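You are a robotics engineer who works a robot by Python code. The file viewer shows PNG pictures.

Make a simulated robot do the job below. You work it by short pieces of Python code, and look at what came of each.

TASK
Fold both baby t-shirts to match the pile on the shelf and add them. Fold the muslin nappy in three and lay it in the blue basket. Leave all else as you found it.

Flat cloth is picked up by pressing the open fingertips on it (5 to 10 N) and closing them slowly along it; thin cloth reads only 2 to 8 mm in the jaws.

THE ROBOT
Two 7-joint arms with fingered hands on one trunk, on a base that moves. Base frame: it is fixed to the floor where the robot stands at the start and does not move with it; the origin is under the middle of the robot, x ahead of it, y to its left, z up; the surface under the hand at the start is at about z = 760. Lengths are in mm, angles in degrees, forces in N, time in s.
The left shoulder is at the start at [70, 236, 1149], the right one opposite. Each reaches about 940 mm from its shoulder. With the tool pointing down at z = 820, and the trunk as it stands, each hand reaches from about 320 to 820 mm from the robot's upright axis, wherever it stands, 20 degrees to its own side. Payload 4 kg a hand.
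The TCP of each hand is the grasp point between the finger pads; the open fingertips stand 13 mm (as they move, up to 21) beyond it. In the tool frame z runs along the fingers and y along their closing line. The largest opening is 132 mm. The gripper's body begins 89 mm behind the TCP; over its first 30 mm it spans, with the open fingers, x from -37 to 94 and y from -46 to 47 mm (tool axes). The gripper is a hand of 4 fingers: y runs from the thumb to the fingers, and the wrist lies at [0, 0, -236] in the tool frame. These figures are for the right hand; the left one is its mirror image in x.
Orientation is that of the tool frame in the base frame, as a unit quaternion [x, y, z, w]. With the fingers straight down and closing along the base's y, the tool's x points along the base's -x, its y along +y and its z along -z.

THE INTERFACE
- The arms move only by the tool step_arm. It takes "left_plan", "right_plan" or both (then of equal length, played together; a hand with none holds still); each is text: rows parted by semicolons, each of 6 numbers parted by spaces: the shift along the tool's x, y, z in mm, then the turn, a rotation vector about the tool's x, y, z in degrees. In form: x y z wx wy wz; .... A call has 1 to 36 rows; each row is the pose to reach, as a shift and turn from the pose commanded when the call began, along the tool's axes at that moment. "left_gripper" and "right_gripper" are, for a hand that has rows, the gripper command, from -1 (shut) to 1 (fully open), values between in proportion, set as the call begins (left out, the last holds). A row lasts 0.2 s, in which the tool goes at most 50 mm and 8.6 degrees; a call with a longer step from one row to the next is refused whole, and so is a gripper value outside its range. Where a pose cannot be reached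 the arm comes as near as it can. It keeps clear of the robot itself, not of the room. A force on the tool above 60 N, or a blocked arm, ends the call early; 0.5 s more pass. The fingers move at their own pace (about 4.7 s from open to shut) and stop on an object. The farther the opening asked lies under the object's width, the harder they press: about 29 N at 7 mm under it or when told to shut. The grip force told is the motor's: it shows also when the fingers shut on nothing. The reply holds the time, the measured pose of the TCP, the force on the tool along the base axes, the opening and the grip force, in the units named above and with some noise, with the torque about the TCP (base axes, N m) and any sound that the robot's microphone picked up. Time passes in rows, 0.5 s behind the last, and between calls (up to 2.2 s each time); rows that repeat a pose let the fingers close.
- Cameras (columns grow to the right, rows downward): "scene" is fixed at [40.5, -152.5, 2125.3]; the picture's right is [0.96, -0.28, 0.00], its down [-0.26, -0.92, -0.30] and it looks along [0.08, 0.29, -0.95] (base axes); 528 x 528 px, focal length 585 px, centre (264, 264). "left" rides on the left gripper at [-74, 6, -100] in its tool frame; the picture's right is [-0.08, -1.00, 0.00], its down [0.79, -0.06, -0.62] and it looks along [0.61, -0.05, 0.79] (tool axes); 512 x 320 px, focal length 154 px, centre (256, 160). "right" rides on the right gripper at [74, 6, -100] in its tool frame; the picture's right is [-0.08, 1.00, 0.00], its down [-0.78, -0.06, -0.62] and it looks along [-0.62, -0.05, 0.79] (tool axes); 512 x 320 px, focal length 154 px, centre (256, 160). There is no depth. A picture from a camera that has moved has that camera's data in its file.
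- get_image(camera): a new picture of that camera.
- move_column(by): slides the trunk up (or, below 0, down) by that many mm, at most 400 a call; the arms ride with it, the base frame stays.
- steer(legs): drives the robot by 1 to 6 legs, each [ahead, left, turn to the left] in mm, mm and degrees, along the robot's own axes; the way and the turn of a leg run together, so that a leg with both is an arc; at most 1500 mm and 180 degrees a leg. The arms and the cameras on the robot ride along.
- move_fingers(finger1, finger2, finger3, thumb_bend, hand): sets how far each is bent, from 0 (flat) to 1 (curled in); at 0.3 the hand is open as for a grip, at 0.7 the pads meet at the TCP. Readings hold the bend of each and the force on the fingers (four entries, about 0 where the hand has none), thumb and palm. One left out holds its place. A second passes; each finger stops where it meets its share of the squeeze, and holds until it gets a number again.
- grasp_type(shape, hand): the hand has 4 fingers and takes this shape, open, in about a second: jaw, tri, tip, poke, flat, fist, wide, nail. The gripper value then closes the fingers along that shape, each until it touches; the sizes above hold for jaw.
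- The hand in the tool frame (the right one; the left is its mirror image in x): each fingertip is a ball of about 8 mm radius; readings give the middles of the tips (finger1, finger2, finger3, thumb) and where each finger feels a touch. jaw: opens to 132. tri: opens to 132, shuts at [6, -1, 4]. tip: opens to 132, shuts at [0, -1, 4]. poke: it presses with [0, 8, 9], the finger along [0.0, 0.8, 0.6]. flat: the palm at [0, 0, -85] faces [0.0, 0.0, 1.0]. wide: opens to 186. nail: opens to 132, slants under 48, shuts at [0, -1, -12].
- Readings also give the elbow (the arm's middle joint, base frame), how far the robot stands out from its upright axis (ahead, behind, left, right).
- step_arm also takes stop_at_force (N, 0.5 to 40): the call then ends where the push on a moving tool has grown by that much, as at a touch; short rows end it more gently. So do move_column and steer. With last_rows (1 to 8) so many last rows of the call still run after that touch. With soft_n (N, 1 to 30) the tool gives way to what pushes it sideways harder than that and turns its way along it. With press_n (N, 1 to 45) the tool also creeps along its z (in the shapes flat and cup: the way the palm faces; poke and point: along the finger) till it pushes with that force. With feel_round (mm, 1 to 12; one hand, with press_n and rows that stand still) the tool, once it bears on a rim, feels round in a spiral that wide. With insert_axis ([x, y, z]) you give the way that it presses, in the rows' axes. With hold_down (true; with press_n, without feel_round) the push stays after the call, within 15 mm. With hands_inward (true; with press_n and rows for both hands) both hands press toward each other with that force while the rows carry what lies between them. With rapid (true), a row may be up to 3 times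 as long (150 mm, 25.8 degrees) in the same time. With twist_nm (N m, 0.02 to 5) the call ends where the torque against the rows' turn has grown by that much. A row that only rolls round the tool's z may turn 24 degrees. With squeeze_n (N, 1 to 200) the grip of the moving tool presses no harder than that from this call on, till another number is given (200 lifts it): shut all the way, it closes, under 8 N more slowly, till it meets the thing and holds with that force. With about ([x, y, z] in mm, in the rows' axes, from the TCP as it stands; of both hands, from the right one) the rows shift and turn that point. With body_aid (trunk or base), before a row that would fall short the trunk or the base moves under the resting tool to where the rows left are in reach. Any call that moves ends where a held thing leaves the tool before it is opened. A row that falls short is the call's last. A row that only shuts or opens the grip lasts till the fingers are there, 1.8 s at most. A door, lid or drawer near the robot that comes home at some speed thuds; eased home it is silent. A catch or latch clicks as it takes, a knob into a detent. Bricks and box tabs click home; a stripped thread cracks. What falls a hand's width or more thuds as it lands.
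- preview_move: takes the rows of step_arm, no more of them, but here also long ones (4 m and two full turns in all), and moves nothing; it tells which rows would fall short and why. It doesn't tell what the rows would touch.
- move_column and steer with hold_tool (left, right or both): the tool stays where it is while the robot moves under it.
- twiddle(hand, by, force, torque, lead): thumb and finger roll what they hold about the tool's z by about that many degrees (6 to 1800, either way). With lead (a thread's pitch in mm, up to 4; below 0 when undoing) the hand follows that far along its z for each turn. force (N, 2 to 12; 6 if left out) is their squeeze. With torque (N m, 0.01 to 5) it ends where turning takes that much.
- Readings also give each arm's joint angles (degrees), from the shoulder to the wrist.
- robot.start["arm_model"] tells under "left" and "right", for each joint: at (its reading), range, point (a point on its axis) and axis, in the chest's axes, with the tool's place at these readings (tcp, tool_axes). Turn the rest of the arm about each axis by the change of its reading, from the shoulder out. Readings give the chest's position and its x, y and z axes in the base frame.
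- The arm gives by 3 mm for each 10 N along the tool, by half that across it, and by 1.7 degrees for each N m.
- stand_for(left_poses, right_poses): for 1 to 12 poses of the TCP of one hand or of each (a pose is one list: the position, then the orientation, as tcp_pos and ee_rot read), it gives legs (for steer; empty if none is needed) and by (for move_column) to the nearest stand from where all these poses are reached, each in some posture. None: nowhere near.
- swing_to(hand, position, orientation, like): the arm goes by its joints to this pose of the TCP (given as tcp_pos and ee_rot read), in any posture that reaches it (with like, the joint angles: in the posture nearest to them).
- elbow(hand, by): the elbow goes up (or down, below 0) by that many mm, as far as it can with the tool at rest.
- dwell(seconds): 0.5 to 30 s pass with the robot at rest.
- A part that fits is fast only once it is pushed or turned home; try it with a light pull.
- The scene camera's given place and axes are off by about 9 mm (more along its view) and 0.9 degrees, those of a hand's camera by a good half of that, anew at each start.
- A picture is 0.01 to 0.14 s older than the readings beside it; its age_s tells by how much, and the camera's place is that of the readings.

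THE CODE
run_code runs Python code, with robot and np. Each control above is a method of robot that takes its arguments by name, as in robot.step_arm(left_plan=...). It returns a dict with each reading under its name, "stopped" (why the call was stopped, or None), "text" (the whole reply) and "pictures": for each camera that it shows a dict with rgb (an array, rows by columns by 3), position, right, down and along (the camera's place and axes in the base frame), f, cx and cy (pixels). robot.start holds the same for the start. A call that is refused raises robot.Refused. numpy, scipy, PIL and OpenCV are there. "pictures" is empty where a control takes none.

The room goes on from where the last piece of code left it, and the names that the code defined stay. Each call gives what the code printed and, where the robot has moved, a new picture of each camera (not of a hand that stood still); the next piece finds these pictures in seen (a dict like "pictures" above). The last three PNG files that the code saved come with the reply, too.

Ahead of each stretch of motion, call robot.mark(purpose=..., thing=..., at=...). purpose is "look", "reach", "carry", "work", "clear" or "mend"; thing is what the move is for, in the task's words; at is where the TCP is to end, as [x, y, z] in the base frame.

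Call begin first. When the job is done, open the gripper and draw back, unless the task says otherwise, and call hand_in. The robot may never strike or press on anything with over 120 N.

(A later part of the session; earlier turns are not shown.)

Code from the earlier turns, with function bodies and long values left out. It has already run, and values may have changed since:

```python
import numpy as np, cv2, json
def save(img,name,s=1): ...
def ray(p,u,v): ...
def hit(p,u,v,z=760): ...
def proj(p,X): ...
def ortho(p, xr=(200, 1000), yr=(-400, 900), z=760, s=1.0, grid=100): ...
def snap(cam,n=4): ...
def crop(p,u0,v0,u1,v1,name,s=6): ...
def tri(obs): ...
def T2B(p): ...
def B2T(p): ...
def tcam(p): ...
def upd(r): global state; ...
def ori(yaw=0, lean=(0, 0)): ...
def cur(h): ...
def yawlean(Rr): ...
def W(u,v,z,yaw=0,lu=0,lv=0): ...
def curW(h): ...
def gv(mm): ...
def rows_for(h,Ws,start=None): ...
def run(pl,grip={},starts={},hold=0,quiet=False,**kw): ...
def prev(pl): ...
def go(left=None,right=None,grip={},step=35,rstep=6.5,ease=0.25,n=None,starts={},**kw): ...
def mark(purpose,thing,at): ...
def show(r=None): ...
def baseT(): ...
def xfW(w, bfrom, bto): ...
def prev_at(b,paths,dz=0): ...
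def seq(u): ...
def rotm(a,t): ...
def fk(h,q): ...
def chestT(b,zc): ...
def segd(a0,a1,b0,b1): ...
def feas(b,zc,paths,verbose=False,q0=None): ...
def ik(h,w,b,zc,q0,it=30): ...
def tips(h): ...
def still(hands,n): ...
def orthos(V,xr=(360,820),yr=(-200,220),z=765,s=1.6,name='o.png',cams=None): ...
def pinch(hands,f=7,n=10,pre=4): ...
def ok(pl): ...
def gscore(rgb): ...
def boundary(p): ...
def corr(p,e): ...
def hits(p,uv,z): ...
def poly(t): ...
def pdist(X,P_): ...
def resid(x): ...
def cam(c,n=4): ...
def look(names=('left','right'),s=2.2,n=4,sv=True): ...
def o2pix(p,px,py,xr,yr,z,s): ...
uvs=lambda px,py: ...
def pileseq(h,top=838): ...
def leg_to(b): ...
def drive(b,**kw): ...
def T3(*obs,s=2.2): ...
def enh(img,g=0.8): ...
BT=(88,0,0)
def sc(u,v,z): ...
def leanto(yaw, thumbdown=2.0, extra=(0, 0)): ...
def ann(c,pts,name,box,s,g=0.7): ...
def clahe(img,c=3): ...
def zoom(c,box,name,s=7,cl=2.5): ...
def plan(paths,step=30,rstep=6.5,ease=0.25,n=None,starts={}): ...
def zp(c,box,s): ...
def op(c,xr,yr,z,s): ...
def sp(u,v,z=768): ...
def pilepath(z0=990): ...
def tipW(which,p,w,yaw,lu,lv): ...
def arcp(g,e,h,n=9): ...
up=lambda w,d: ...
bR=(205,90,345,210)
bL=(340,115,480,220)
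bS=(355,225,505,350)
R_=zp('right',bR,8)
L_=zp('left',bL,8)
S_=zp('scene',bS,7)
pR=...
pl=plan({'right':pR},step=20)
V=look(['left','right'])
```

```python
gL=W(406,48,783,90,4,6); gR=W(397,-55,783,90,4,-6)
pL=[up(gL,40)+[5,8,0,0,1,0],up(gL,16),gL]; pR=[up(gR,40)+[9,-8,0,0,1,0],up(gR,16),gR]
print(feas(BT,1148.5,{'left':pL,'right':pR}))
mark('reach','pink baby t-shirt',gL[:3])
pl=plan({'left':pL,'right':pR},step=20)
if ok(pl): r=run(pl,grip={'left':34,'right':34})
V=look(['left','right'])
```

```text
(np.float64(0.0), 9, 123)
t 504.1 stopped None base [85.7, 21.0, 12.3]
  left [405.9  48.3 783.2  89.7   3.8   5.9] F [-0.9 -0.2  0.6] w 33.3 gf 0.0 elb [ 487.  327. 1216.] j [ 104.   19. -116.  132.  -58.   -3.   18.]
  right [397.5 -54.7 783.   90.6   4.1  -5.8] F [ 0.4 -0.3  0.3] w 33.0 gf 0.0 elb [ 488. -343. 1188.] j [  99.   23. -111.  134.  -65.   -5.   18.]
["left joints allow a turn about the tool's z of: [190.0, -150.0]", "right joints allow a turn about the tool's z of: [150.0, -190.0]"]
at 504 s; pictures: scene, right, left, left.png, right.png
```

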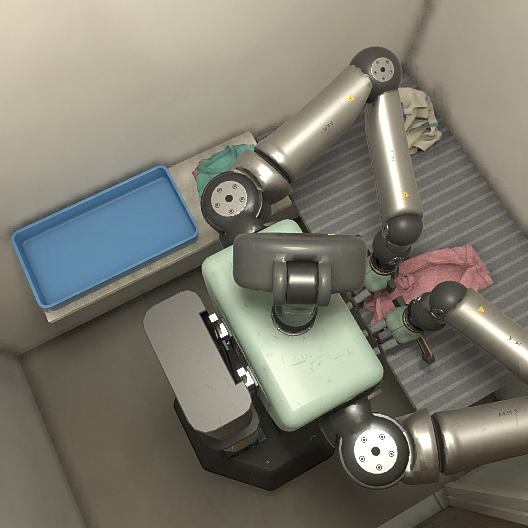

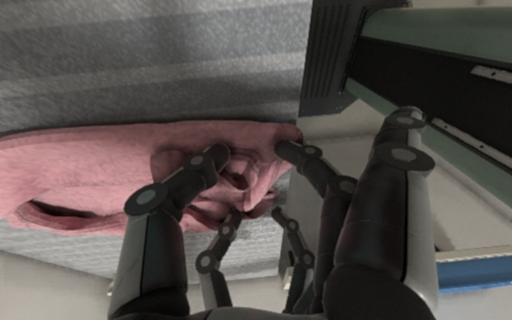

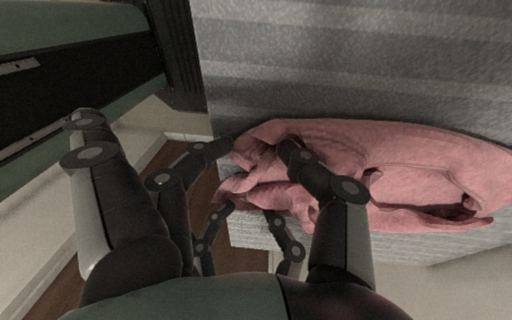

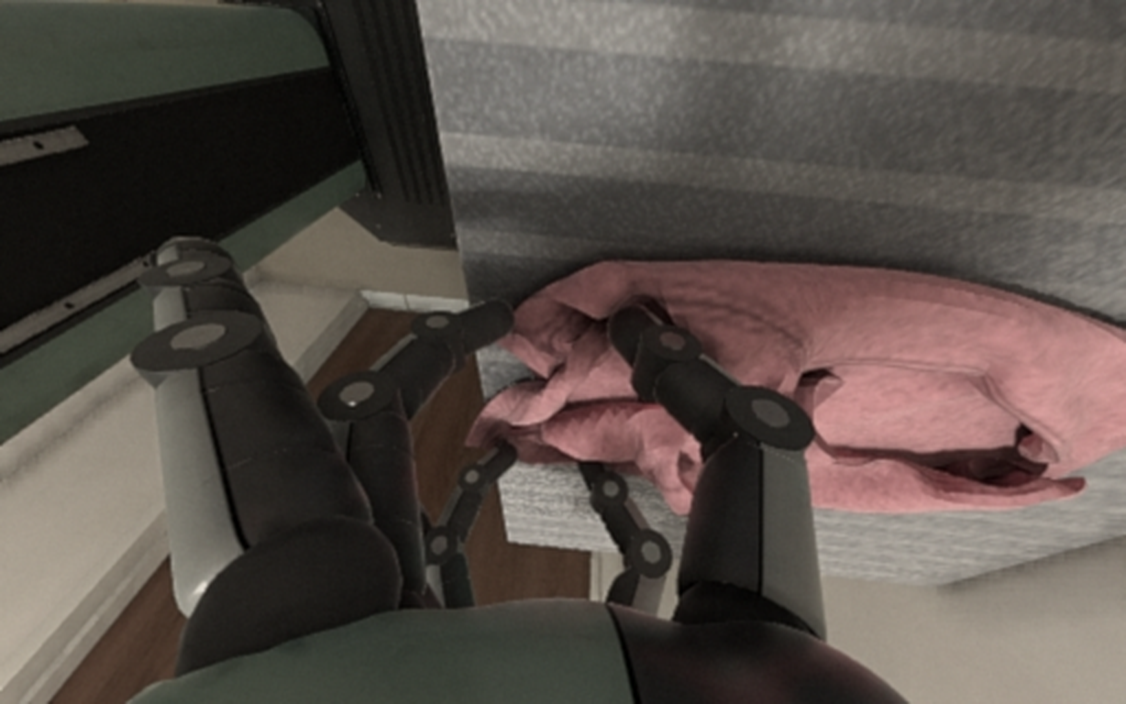

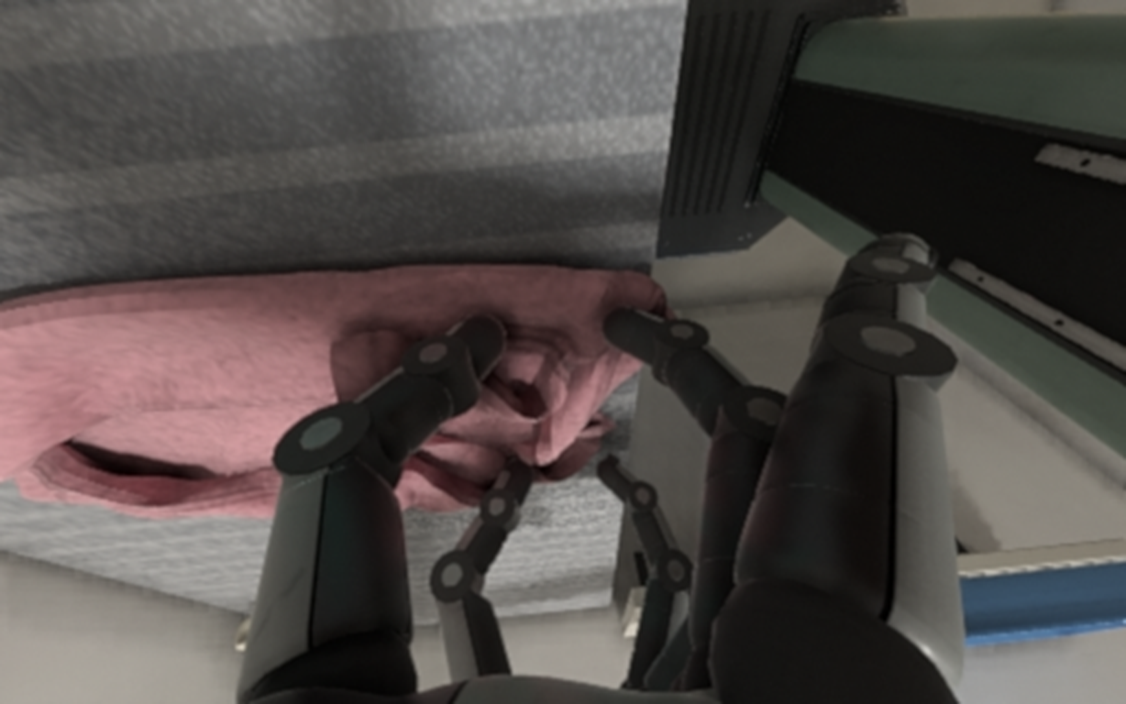

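```python
mark('work','pink baby t-shirt',gL[:3])
pl=plan({'left':[W(409,46,779,90,3,6)],'right':[W(397,-55,779,90,3,-6)]},n=1)
r=run(pl,quiet=True)
r=pinch(['left','right'],f=8,n=9,pre=3)
V=look(['left','right'])
orthos(V,(340,760),(-220,220),770,2.0,'o1.png',['scene'])
```

```text
touch [('left', array([409.,  46., 779.]), 6.6), ('right', array([397.3, -54.7, 778.1]), 6.8)]
t 509.9 stopped None base [85.7, 21.1, 12.3]
  left [410.6  45.  776.1  90.2   2.9   6.3] F [0.9 1.2 7.7] w 4.8 gf 29.4 elb [ 489.  324. 1210.] j [ 103.   19. -117.  132.  -58.   -5.   18.]
  right [398.5 -54.5 776.9  89.7   2.6  -6.2] F [ 2.7 -0.8  7.7] w 9.4 gf 29.2 elb [ 489. -342. 1183.] j [  98.   23. -112.  135.  -65.   -8.   19.]
["left joints allow a turn about the tool's z of: [190.0, -150.0]", "right joints allow a turn about the tool's z of: [150.0, -190.0]"]
at 510 s; pictures: scene, right, left, left.png, right.png, o1.png
```

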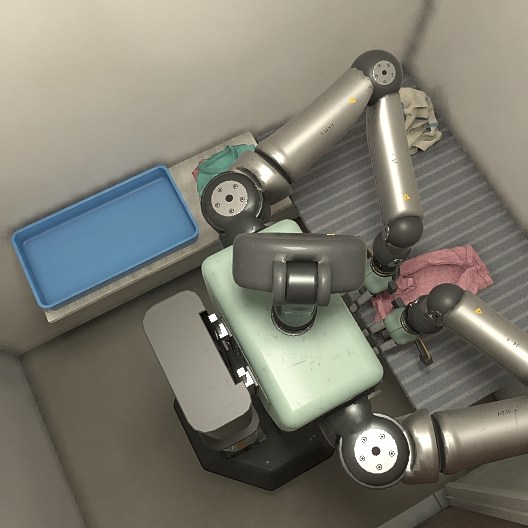

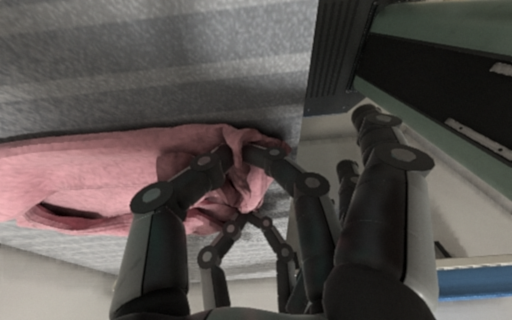

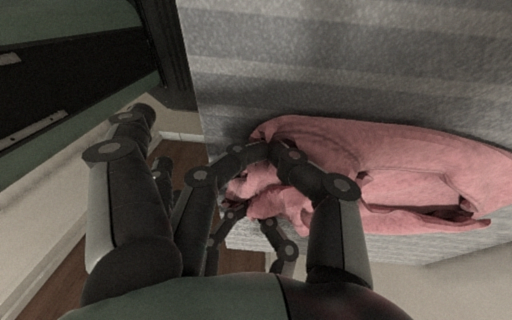

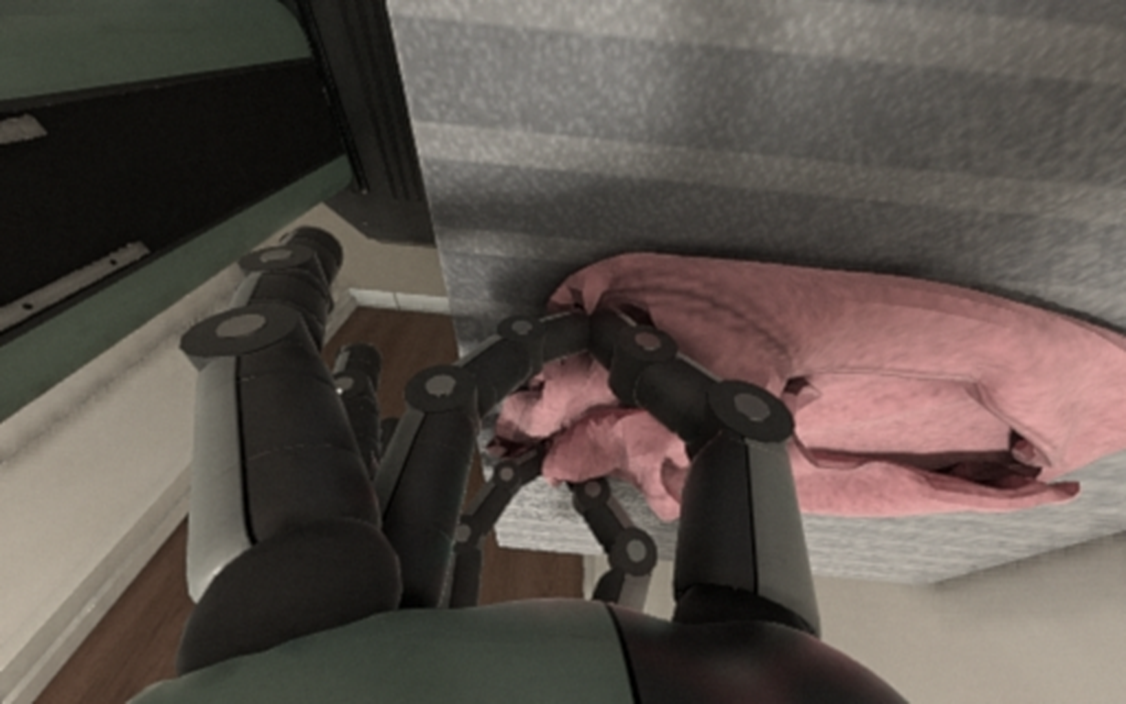

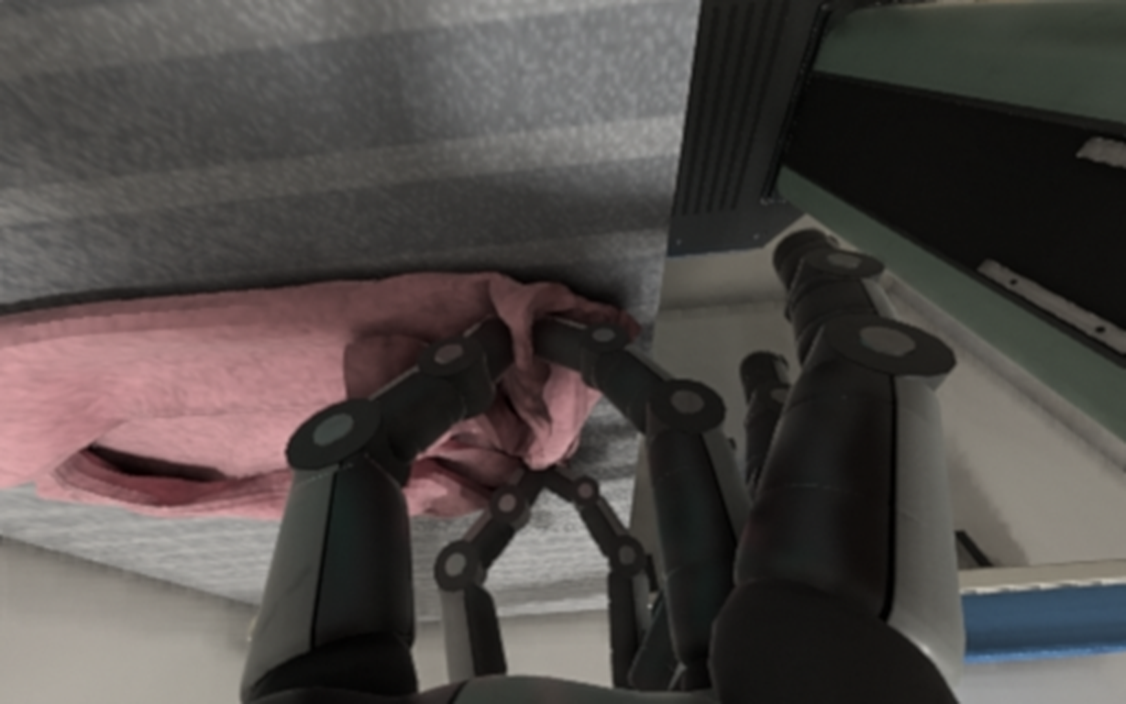

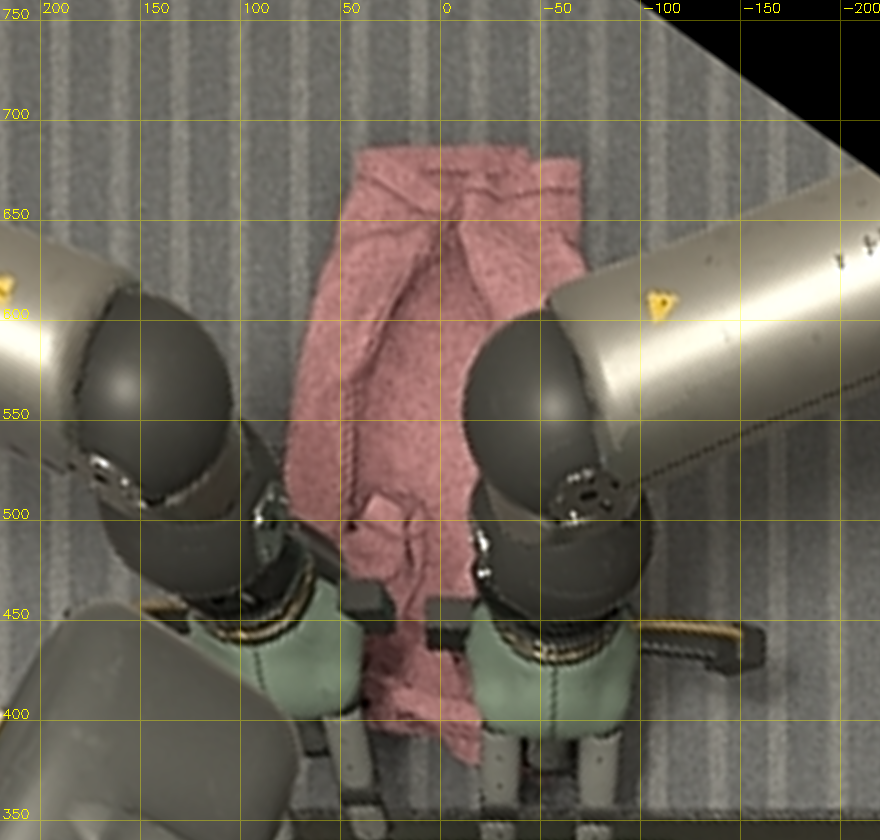

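```python
cl,cr=curW('left'),curW('right')
eL=W(614,46,811,90,18,6); eR=W(618,-56,811,90,18,-6)
AL=arcp(cl,eL,78,10); AR=arcp(cr,eR,82,10)
print(np.array(AL).round()); print(feas(BT,1148.5,{'left':AL,'right':AR}))
mark('work','pink baby t-shirt',eL[:3])
pl=plan({'left':AL,'right':AR},step=20)
if ok(pl): r=run(pl)
V=look(['left','right'])
orthos(V,(340,760),(-220,220),770,2.0,'o1.png',['scene'])
```

```text
[[416.  45. 804.  90.   3.   6.]
 [430.  45. 829.  90.   4.   6.]
 [453.  45. 850.  90.   6.   6.]
 [481.  45. 864.  90.   8.   6.]
 [512.  46. 872.  90.  10.   6.]
 [544.  46. 871.  90.  13.   6.]
 [572.  46. 864.  90.  15.   6.]
 [595.  46. 850.  90.  17.   6.]
 [609.  46. 832.  90.  18.   6.]
 [614.  46. 811.  90.  18.   6.]]
(np.float64(0.0), 9, 121)
t 511.4 stopped stopped in row 5 (left hand): the held thing left the tool; the commanded pose is now the measured one base [85.7, 21.0, 12.3]
  left [419.6  44.7 812.5  90.2   3.7   6. ] F [-0.3 -0.3  0.1] w 1.3 gf 0.1 elb [ 482.  334. 1236.] j [ 107.   21. -113.  132.  -60.    2.   18.]
  right [408.6 -55.1 814.8  89.7   3.7  -6. ] F [ 0.7 -0.1  0. ] w 9.3 gf 29.0 elb [ 482. -352. 1210.] j [ 102.   25. -108.  135.  -66.    0.   19.]
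["left joints allow a turn about the tool's z of: [190.0, -150.0]", "right joints allow a turn about the tool's z of: [150.0, -190.0]", 'stopped in row 5 (left hand): the held thing left the tool; the commanded pose is now the measured one']
at 512 s; pictures: scene, right, left, left.png, right.png, o1.png
```

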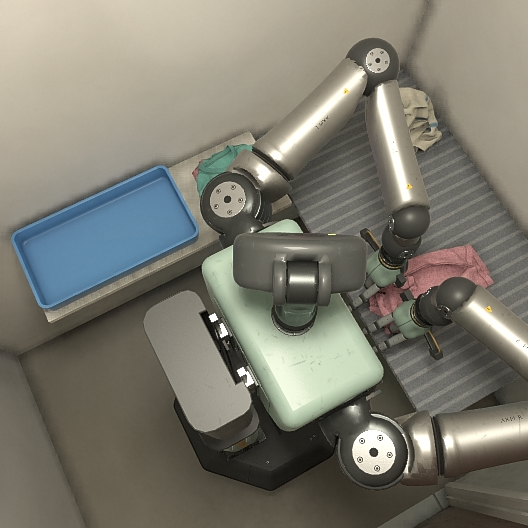

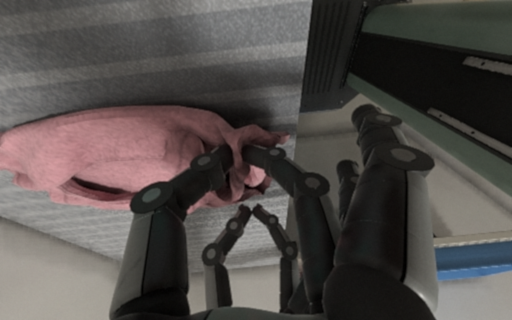

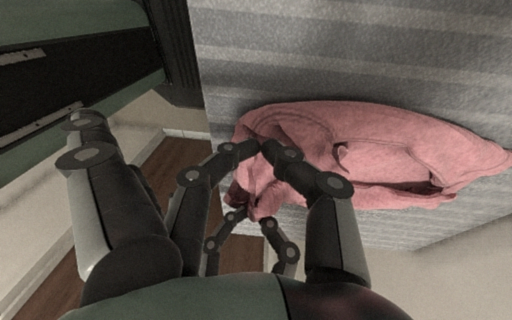

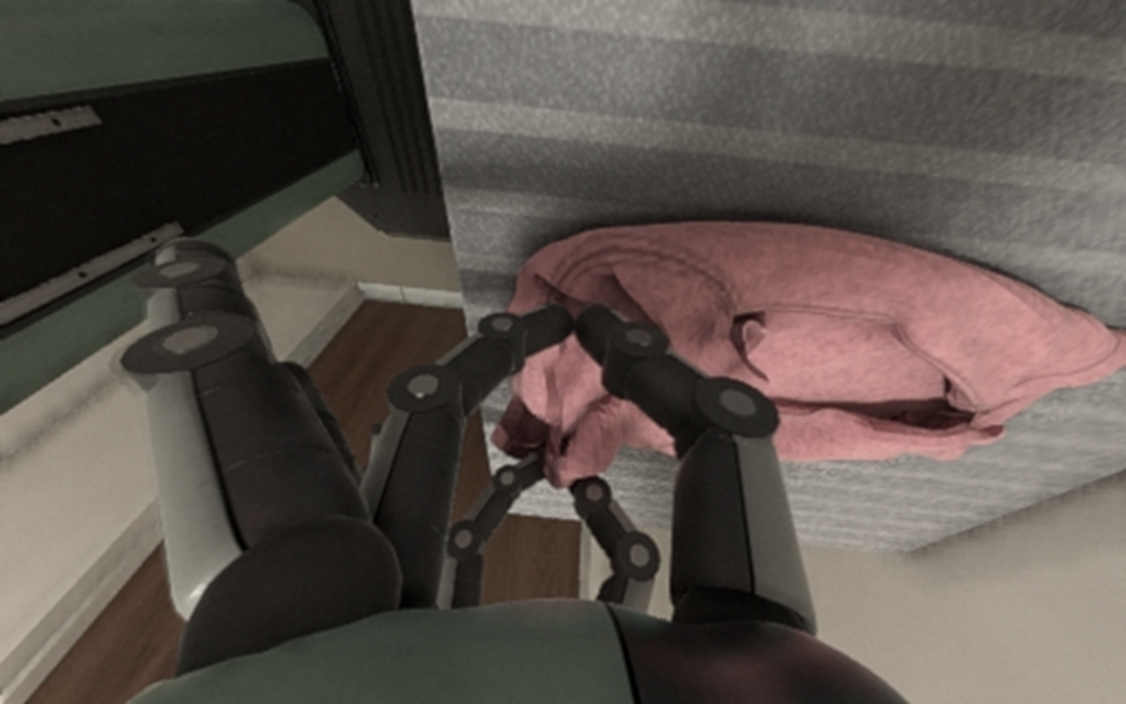

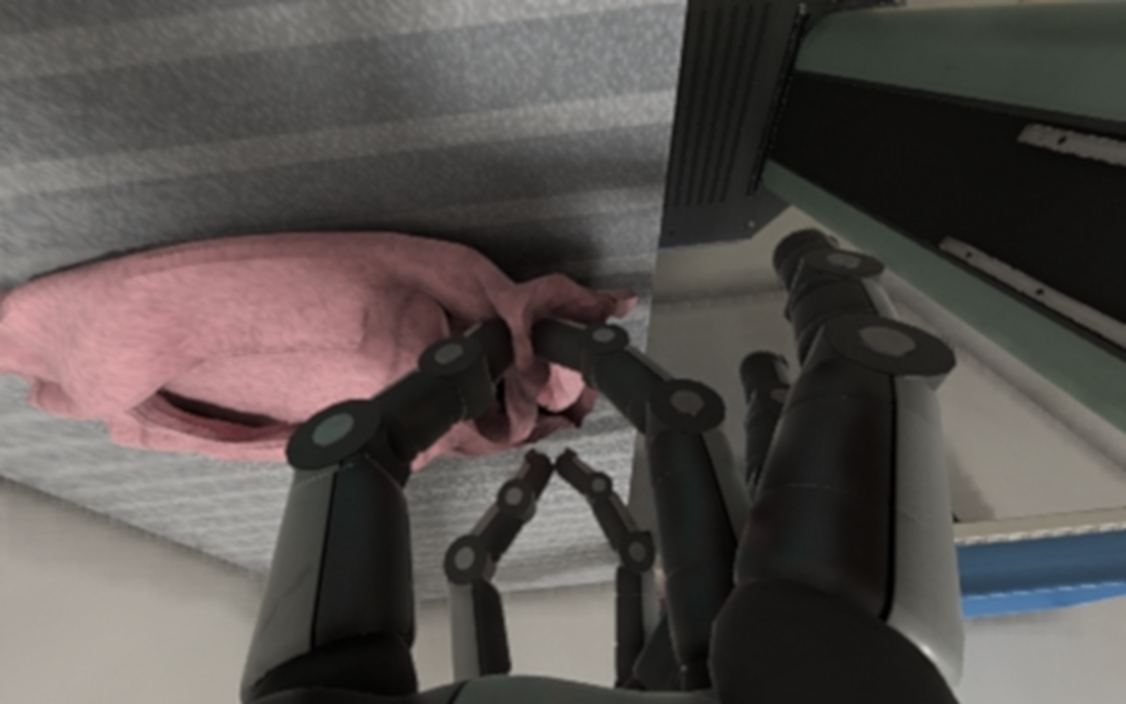

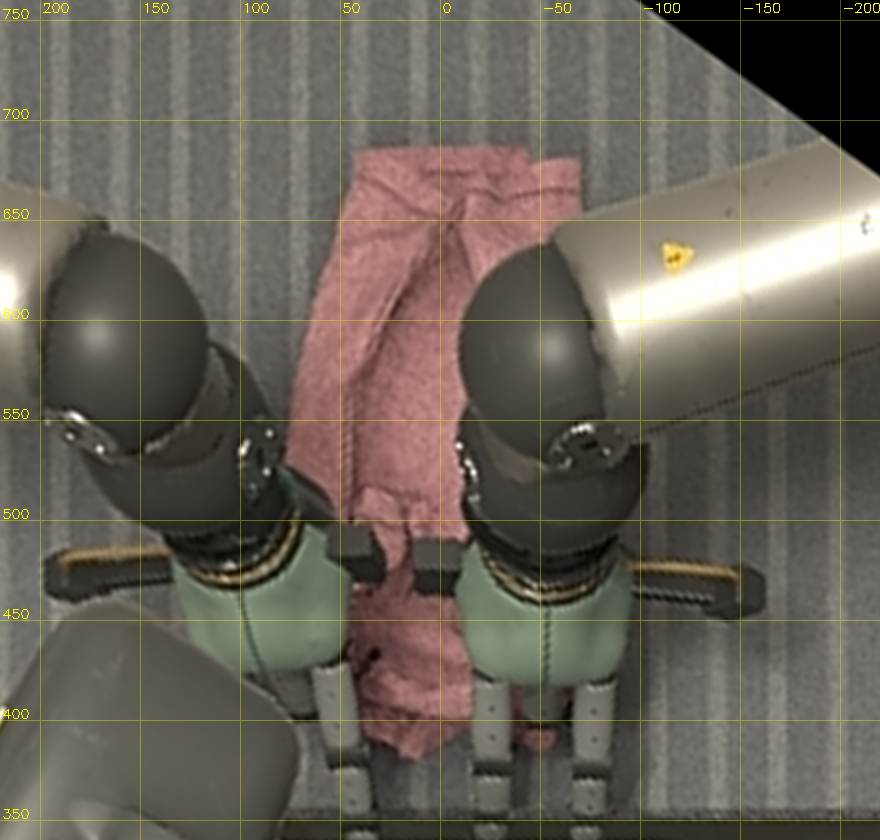

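```python
orthos(V,(350,560),(-90,110),775,4.5,'o3.png',['left'])
for x,y in [(508,312),(525,265),(560,245),(600,230),(690,222)]: print(hit(V['left'],x/2.2,y/2.2,773))
zoom('left',(210,90,360,230),'b.png',7,2)
```

```text
[390.   20.4 773. ]
[398.6  47.5 773. ]
[413.2  58.5 773. ]
[428.6  66.7 773. ]
[462.1  73.5 773. ]
at 512 s; pictures: o3.png, b.png
```

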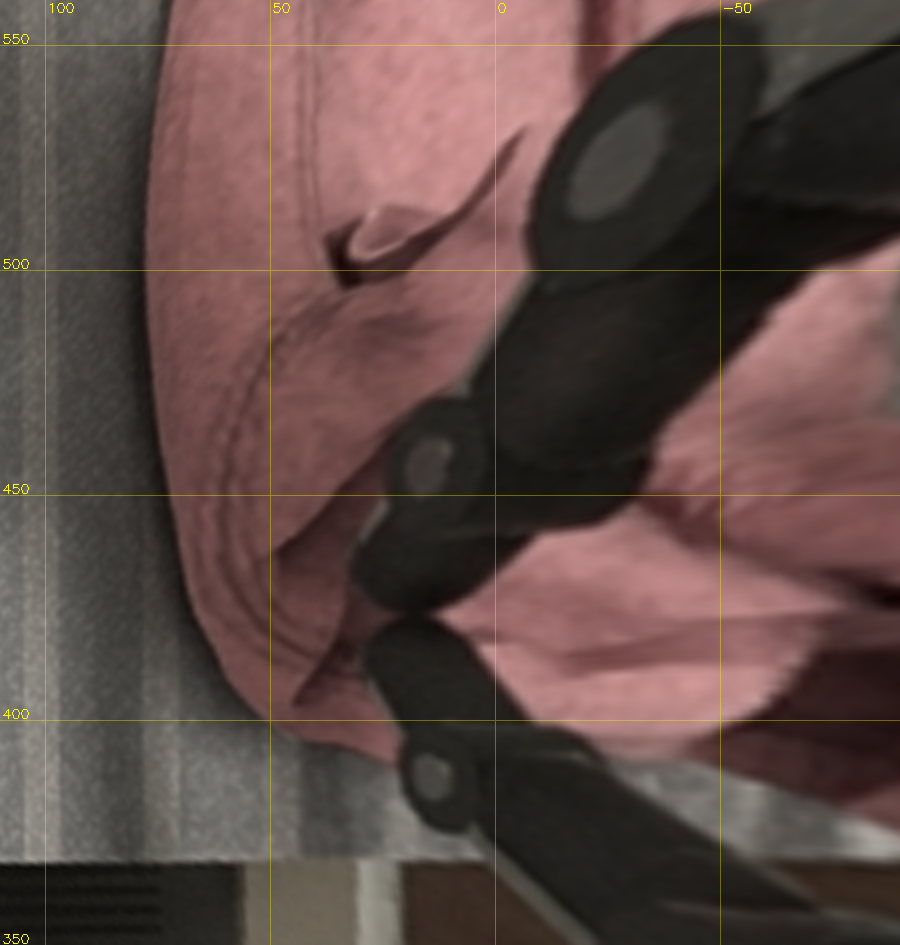

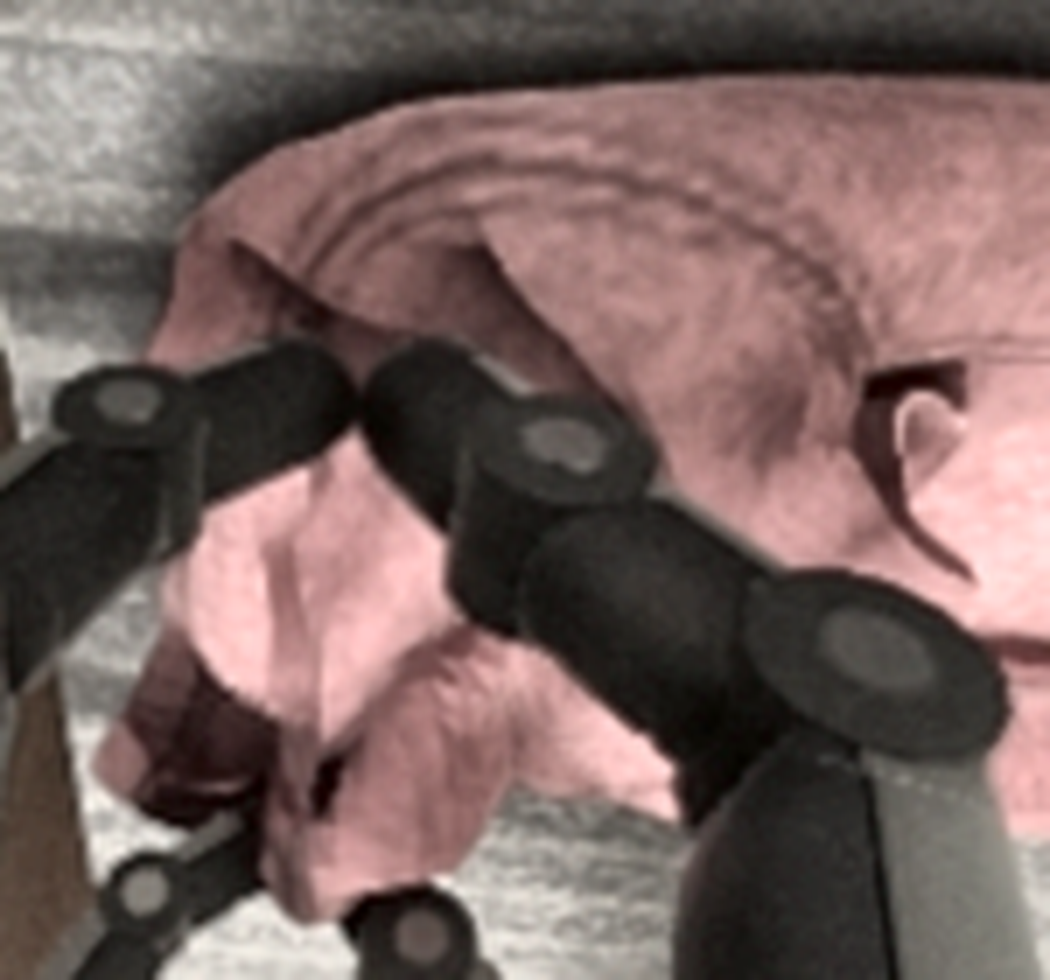

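```python
mark('mend','pink baby t-shirt',(430,47,778))
gL=W(431,47,782,90,2,6)
pl=plan({'left':[W(428,47,815,90,3,6),W(431,47,803,90,2,6),gL]},n=9)
r=run(pl,grip={'left':42})
V=look(['left'])
```

```text
t 513.7 stopped None base [85.7, 21.0, 12.3]
  left [430.7  47.7 782.6  90.2   1.8   5.9] F [-0.4 -0.4  1. ] w 40.6 gf 0.1 elb [ 487.  332. 1214.] j [ 103.   20. -116.  130.  -59.   -3.   15.]
  right [408.2 -55.  814.4  89.8   3.7  -6. ] F [ 0.6 -0.2  0.1] w 9.3 gf 28.5 elb [ 482. -352. 1210.] j [ 102.   25. -108.  135.  -66.    0.   19.]
["left joints allow a turn about the tool's z of: [190.0, -160.0]"]
at 514 s; pictures: scene, left, left.png
```

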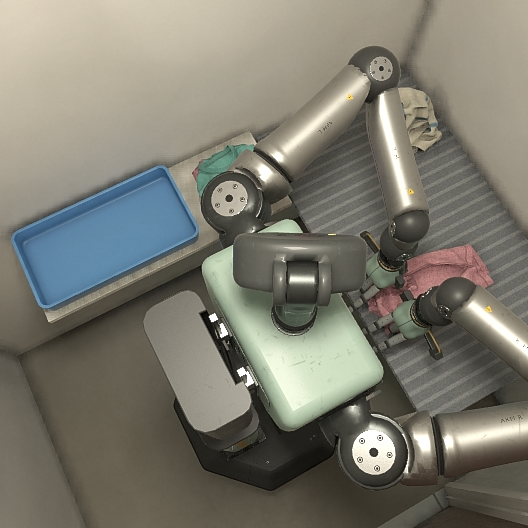

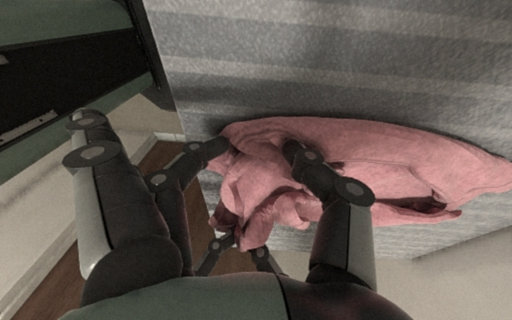

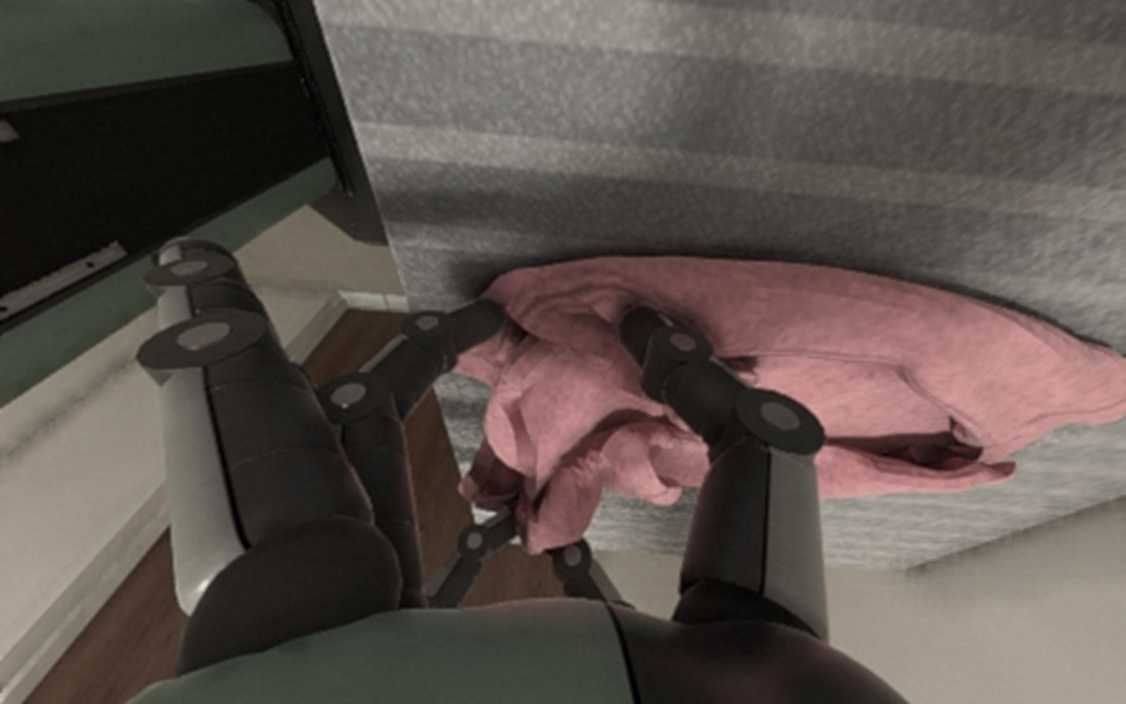

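```python
r=pinch(['left'],f=9,n=10,pre=4)
V=look(['left'])
```

```text
touch [('left', array([431.3,  47.1, 777.9]), 5.8)]
t 517.9 stopped None base [85.7, 21.0, 12.3]
  left [431.6  46.2 775.6  90.2   1.5   6. ] F [3.2 0.7 9.6] w 16.8 gf 29.1 elb [ 489.  329. 1209.] j [ 102.   20. -116.  129.  -59.   -5.   15.]
  right [408.2 -54.9 814.5  89.8   3.7  -6. ] F [ 0.7 -0.2  0.1] w 9.3 gf 29.3 elb [ 482. -352. 1210.] j [ 102.   25. -108.  135.  -66.    0.   19.]
["left joints allow a turn about the tool's z of: [190.0, -160.0]"]
at 519 s; pictures: scene, left, left.png
```

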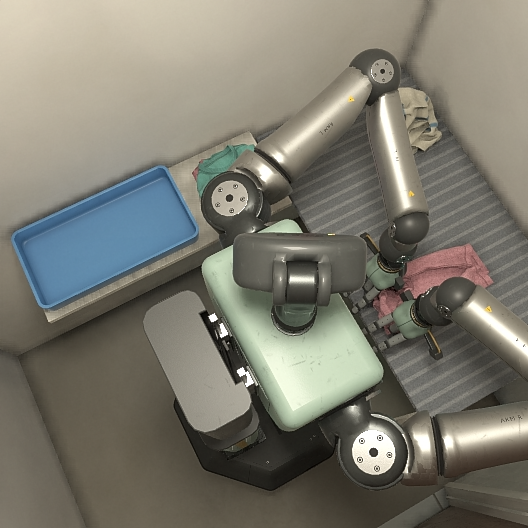

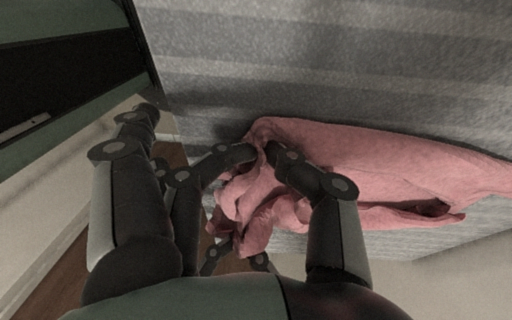

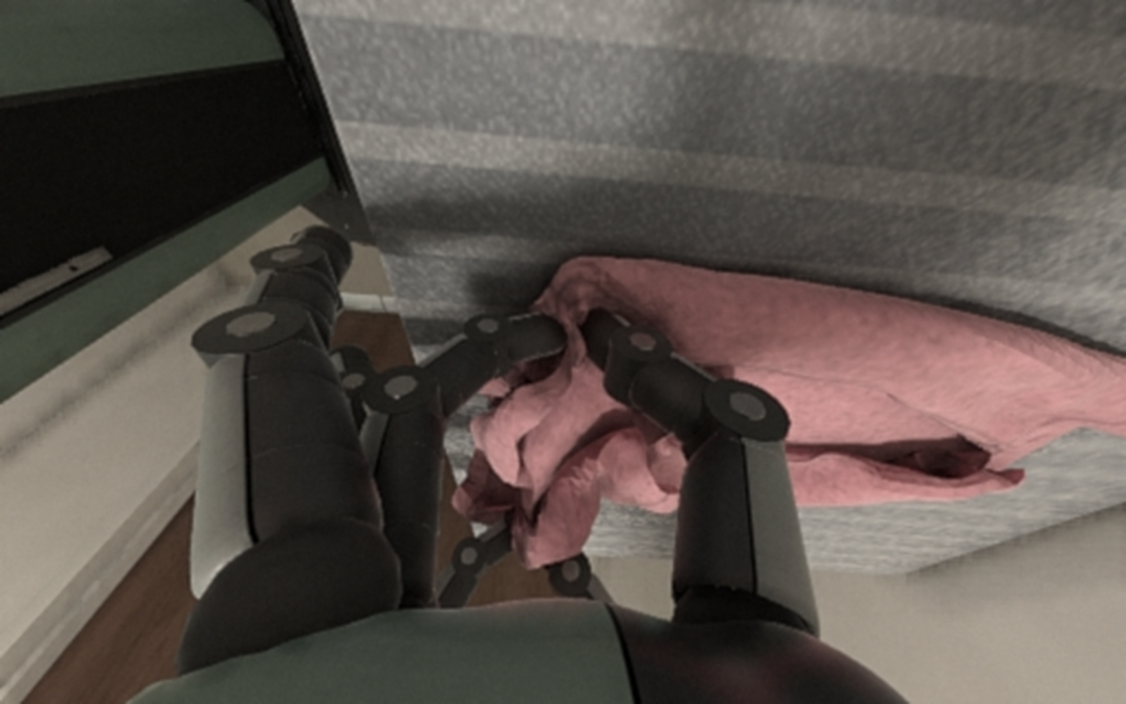

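```python
cl,cr=curW('left'),curW('right')
eL=W(598,46,811,90,18,6); eR=W(618,-56,811,90,18,-6)
AL=arcp(cl,eL,66,10)
AR=arcp(W(398.5,-55,777,90,3,-6),eR,80,10)
AR[0]=W(410,-55,818,90,4,-6); AR[1]=W(420,-55,832,90,4.5,-6)
print(np.array(AL).round(),np.array(AR).round()); print(feas(BT,1148.5,{'left':AL,'right':AR}))
mark('work','pink baby t-shirt',eL[:3])
pl=plan({'left':AL,'right':AR},step=20)
if ok(pl): r=run(pl)
V=look(['left','right'])
orthos(V,(340,760),(-220,220),770,2.0,'o1.png',['scene'])
```

```text
[[436.  46. 800.  90.   2.   6.]
 [448.  46. 821.  90.   3.   6.]
 [466.  46. 840.  90.   5.   6.]
 [489.  46. 853.  90.   7.   6.]
 [515.  46. 859.  90.  10.   6.]
 [541.  46. 860.  90.  12.   6.]
 [564.  46. 854.  90.  15.   6.]
 [582.  46. 843.  90.  16.   6.]
 [594.  46. 828.  90.  18.   6.]
 [598.  46. 811.  90.  18.   6.]] [[410. -55. 818.  90.   4.  -6.]
 [420. -55. 832.  90.   4.  -6.]
 [444. -55. 852.  90.   6.  -6.]
 [474. -55. 867.  90.   8.  -6.]
 [508. -56. 874.  90.  10.  -6.]
 [542. -56. 873.  90.  13.  -6.]
 [573. -56. 866.  90.  15.  -6.]
 [597. -56. 851.  90.  17.  -6.]
 [613. -56. 832.  90.  18.  -6.]
 [618. -56. 811.  90.  18.  -6.]]
(np.float64(0.0), 10, 122)
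t 523.4 stopped None base [85.7, 21.0, 12.3]
  left [597.1  45.4 807.5  89.8  18.2   6.1] F [-0.1 -1.2  1.1] w 13.9 gf 28.8 elb [ 498.  276. 1217.] j [ 104.   11. -121.   81.  -64.   36.  -20.]
  right [618.6 -55.9 811.3  90.   18.   -6.2] F [ 0.3 -0.4  0.5] w 9.1 gf 29.5 elb [ 499. -274. 1212.] j [ 103.   11. -121.   76.  -67.   38.  -25.]
["left joints allow a turn about the tool's z of: [170.0, -200.0]", "right joints allow a turn about the tool's z of: [200.0, -160.0]"]
at 523 s; pictures: scene, right, left, left.png, right.png, o1.png
```

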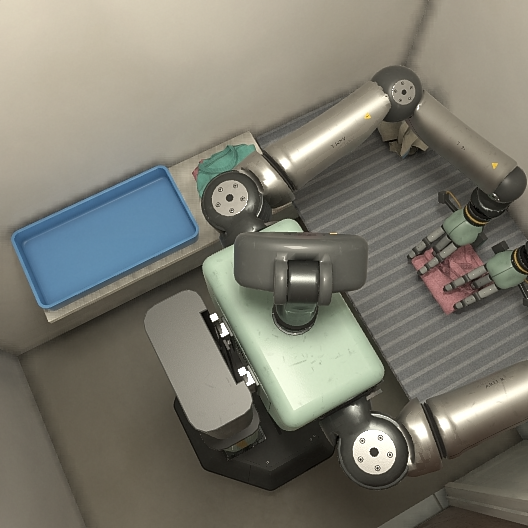

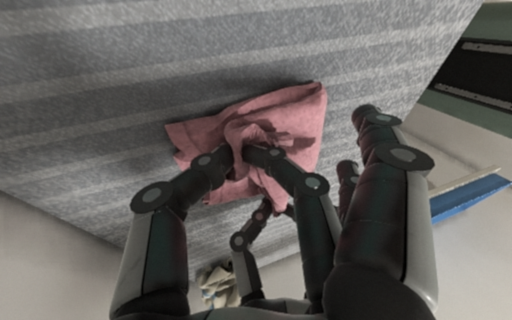

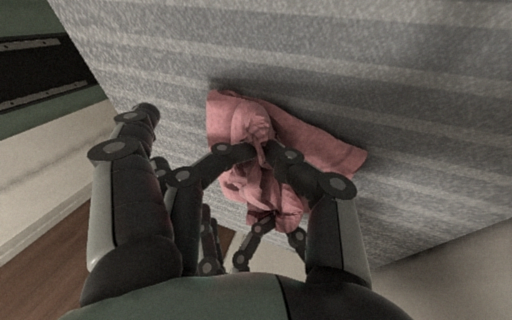

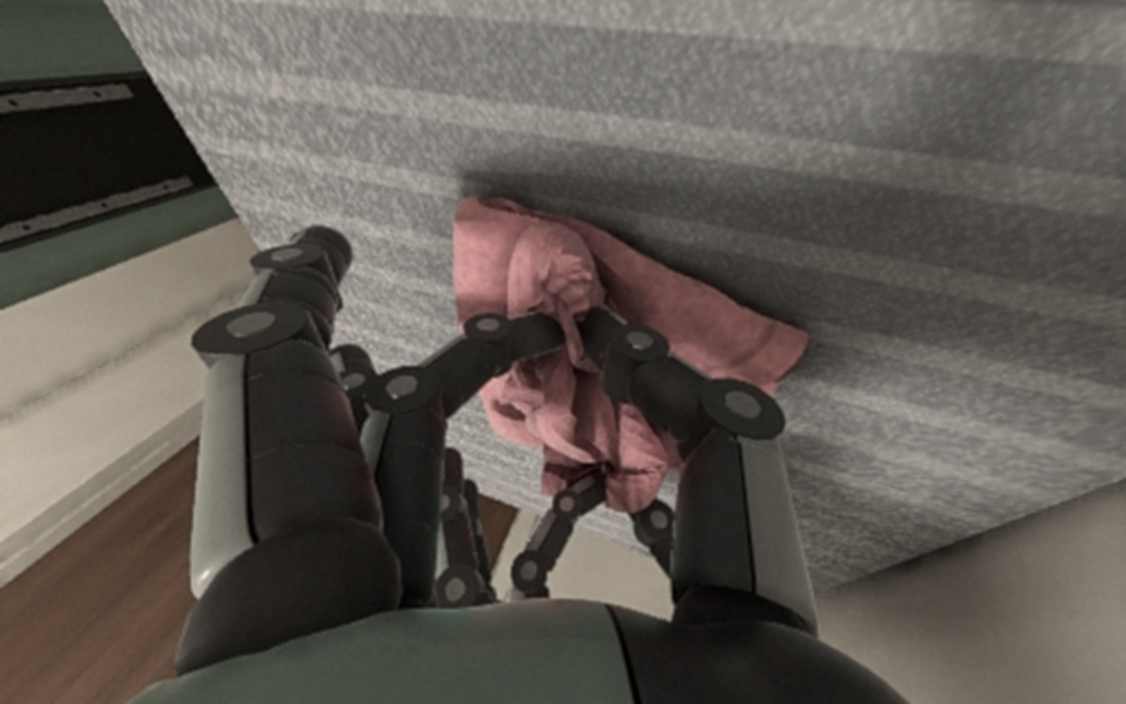

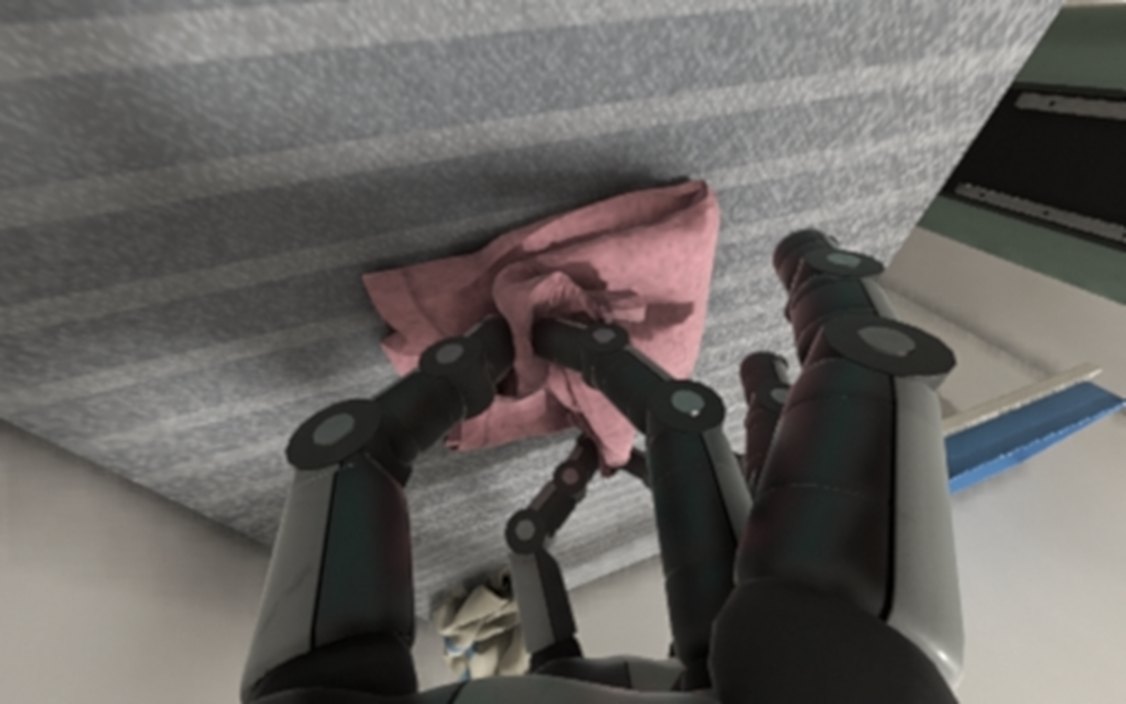

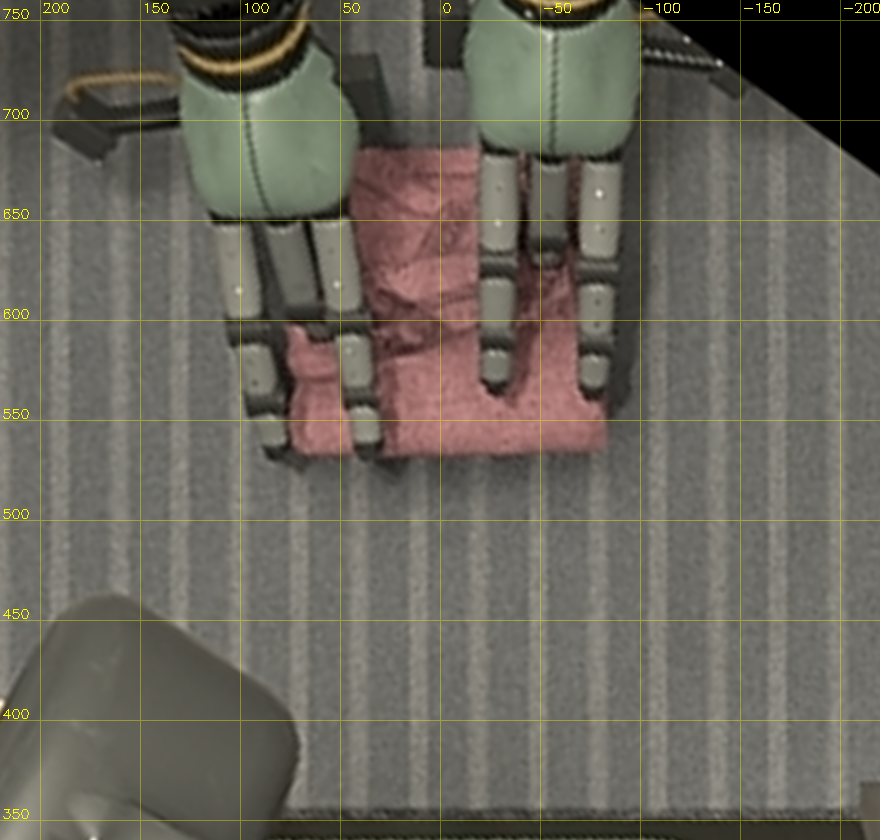

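```python
mark('clear','pink baby t-shirt',(655,100,862))
pL=[W(612,46,806,90,15,6),W(635,47,804,90,12,6),W(662,48,804,90,11,6),W(672,58,830,90,9,6),W(650,105,862,90,4,5)]
pR=[W(630,-56,808,90,15,-6),W(650,-56,805,90,12,-6),W(675,-57,804,90,11,-6),W(682,-66,830,90,9,-6),W(650,-112,862,90,4,-5)]
pl=plan({'left':pL,'right':pR},step=18)
pl={h:np.vstack([[curW(h)]*3,p]) for h,p in pl.items()}
if ok(pl): r=run(pl,grip={'left':32,'right':30})
V=look(['left','right'])
orthos(V,(480,760),(-150,150),780,3.0,'o1.png',['scene'])
```

```text
t 527.6 stopped None base [85.7, 21.0, 12.3]
  left [650.4 104.6 861.3  89.8   4.5   5. ] F [-0.3 -0.3 -0.1] w 30.1 gf 0.0 elb [ 473.  330. 1265.] j [ 113.   20. -122.   89.  -63.   28.  -21.]
  right [ 649.7 -112.8  862.    90.     4.1   -4.7] F [ 0.6 -0.2  0.4] w 30.2 gf 0.0 elb [ 474. -340. 1256.] j [ 111.   22. -119.   90.  -66.   25.  -22.]
["left joints allow a turn about the tool's z of: [160.0, -200.0]", "right joints allow a turn about the tool's z of: [200.0, -160.0]"]
at 528 s; pictures: scene, right, left, left.png, right.png, o1.png
```

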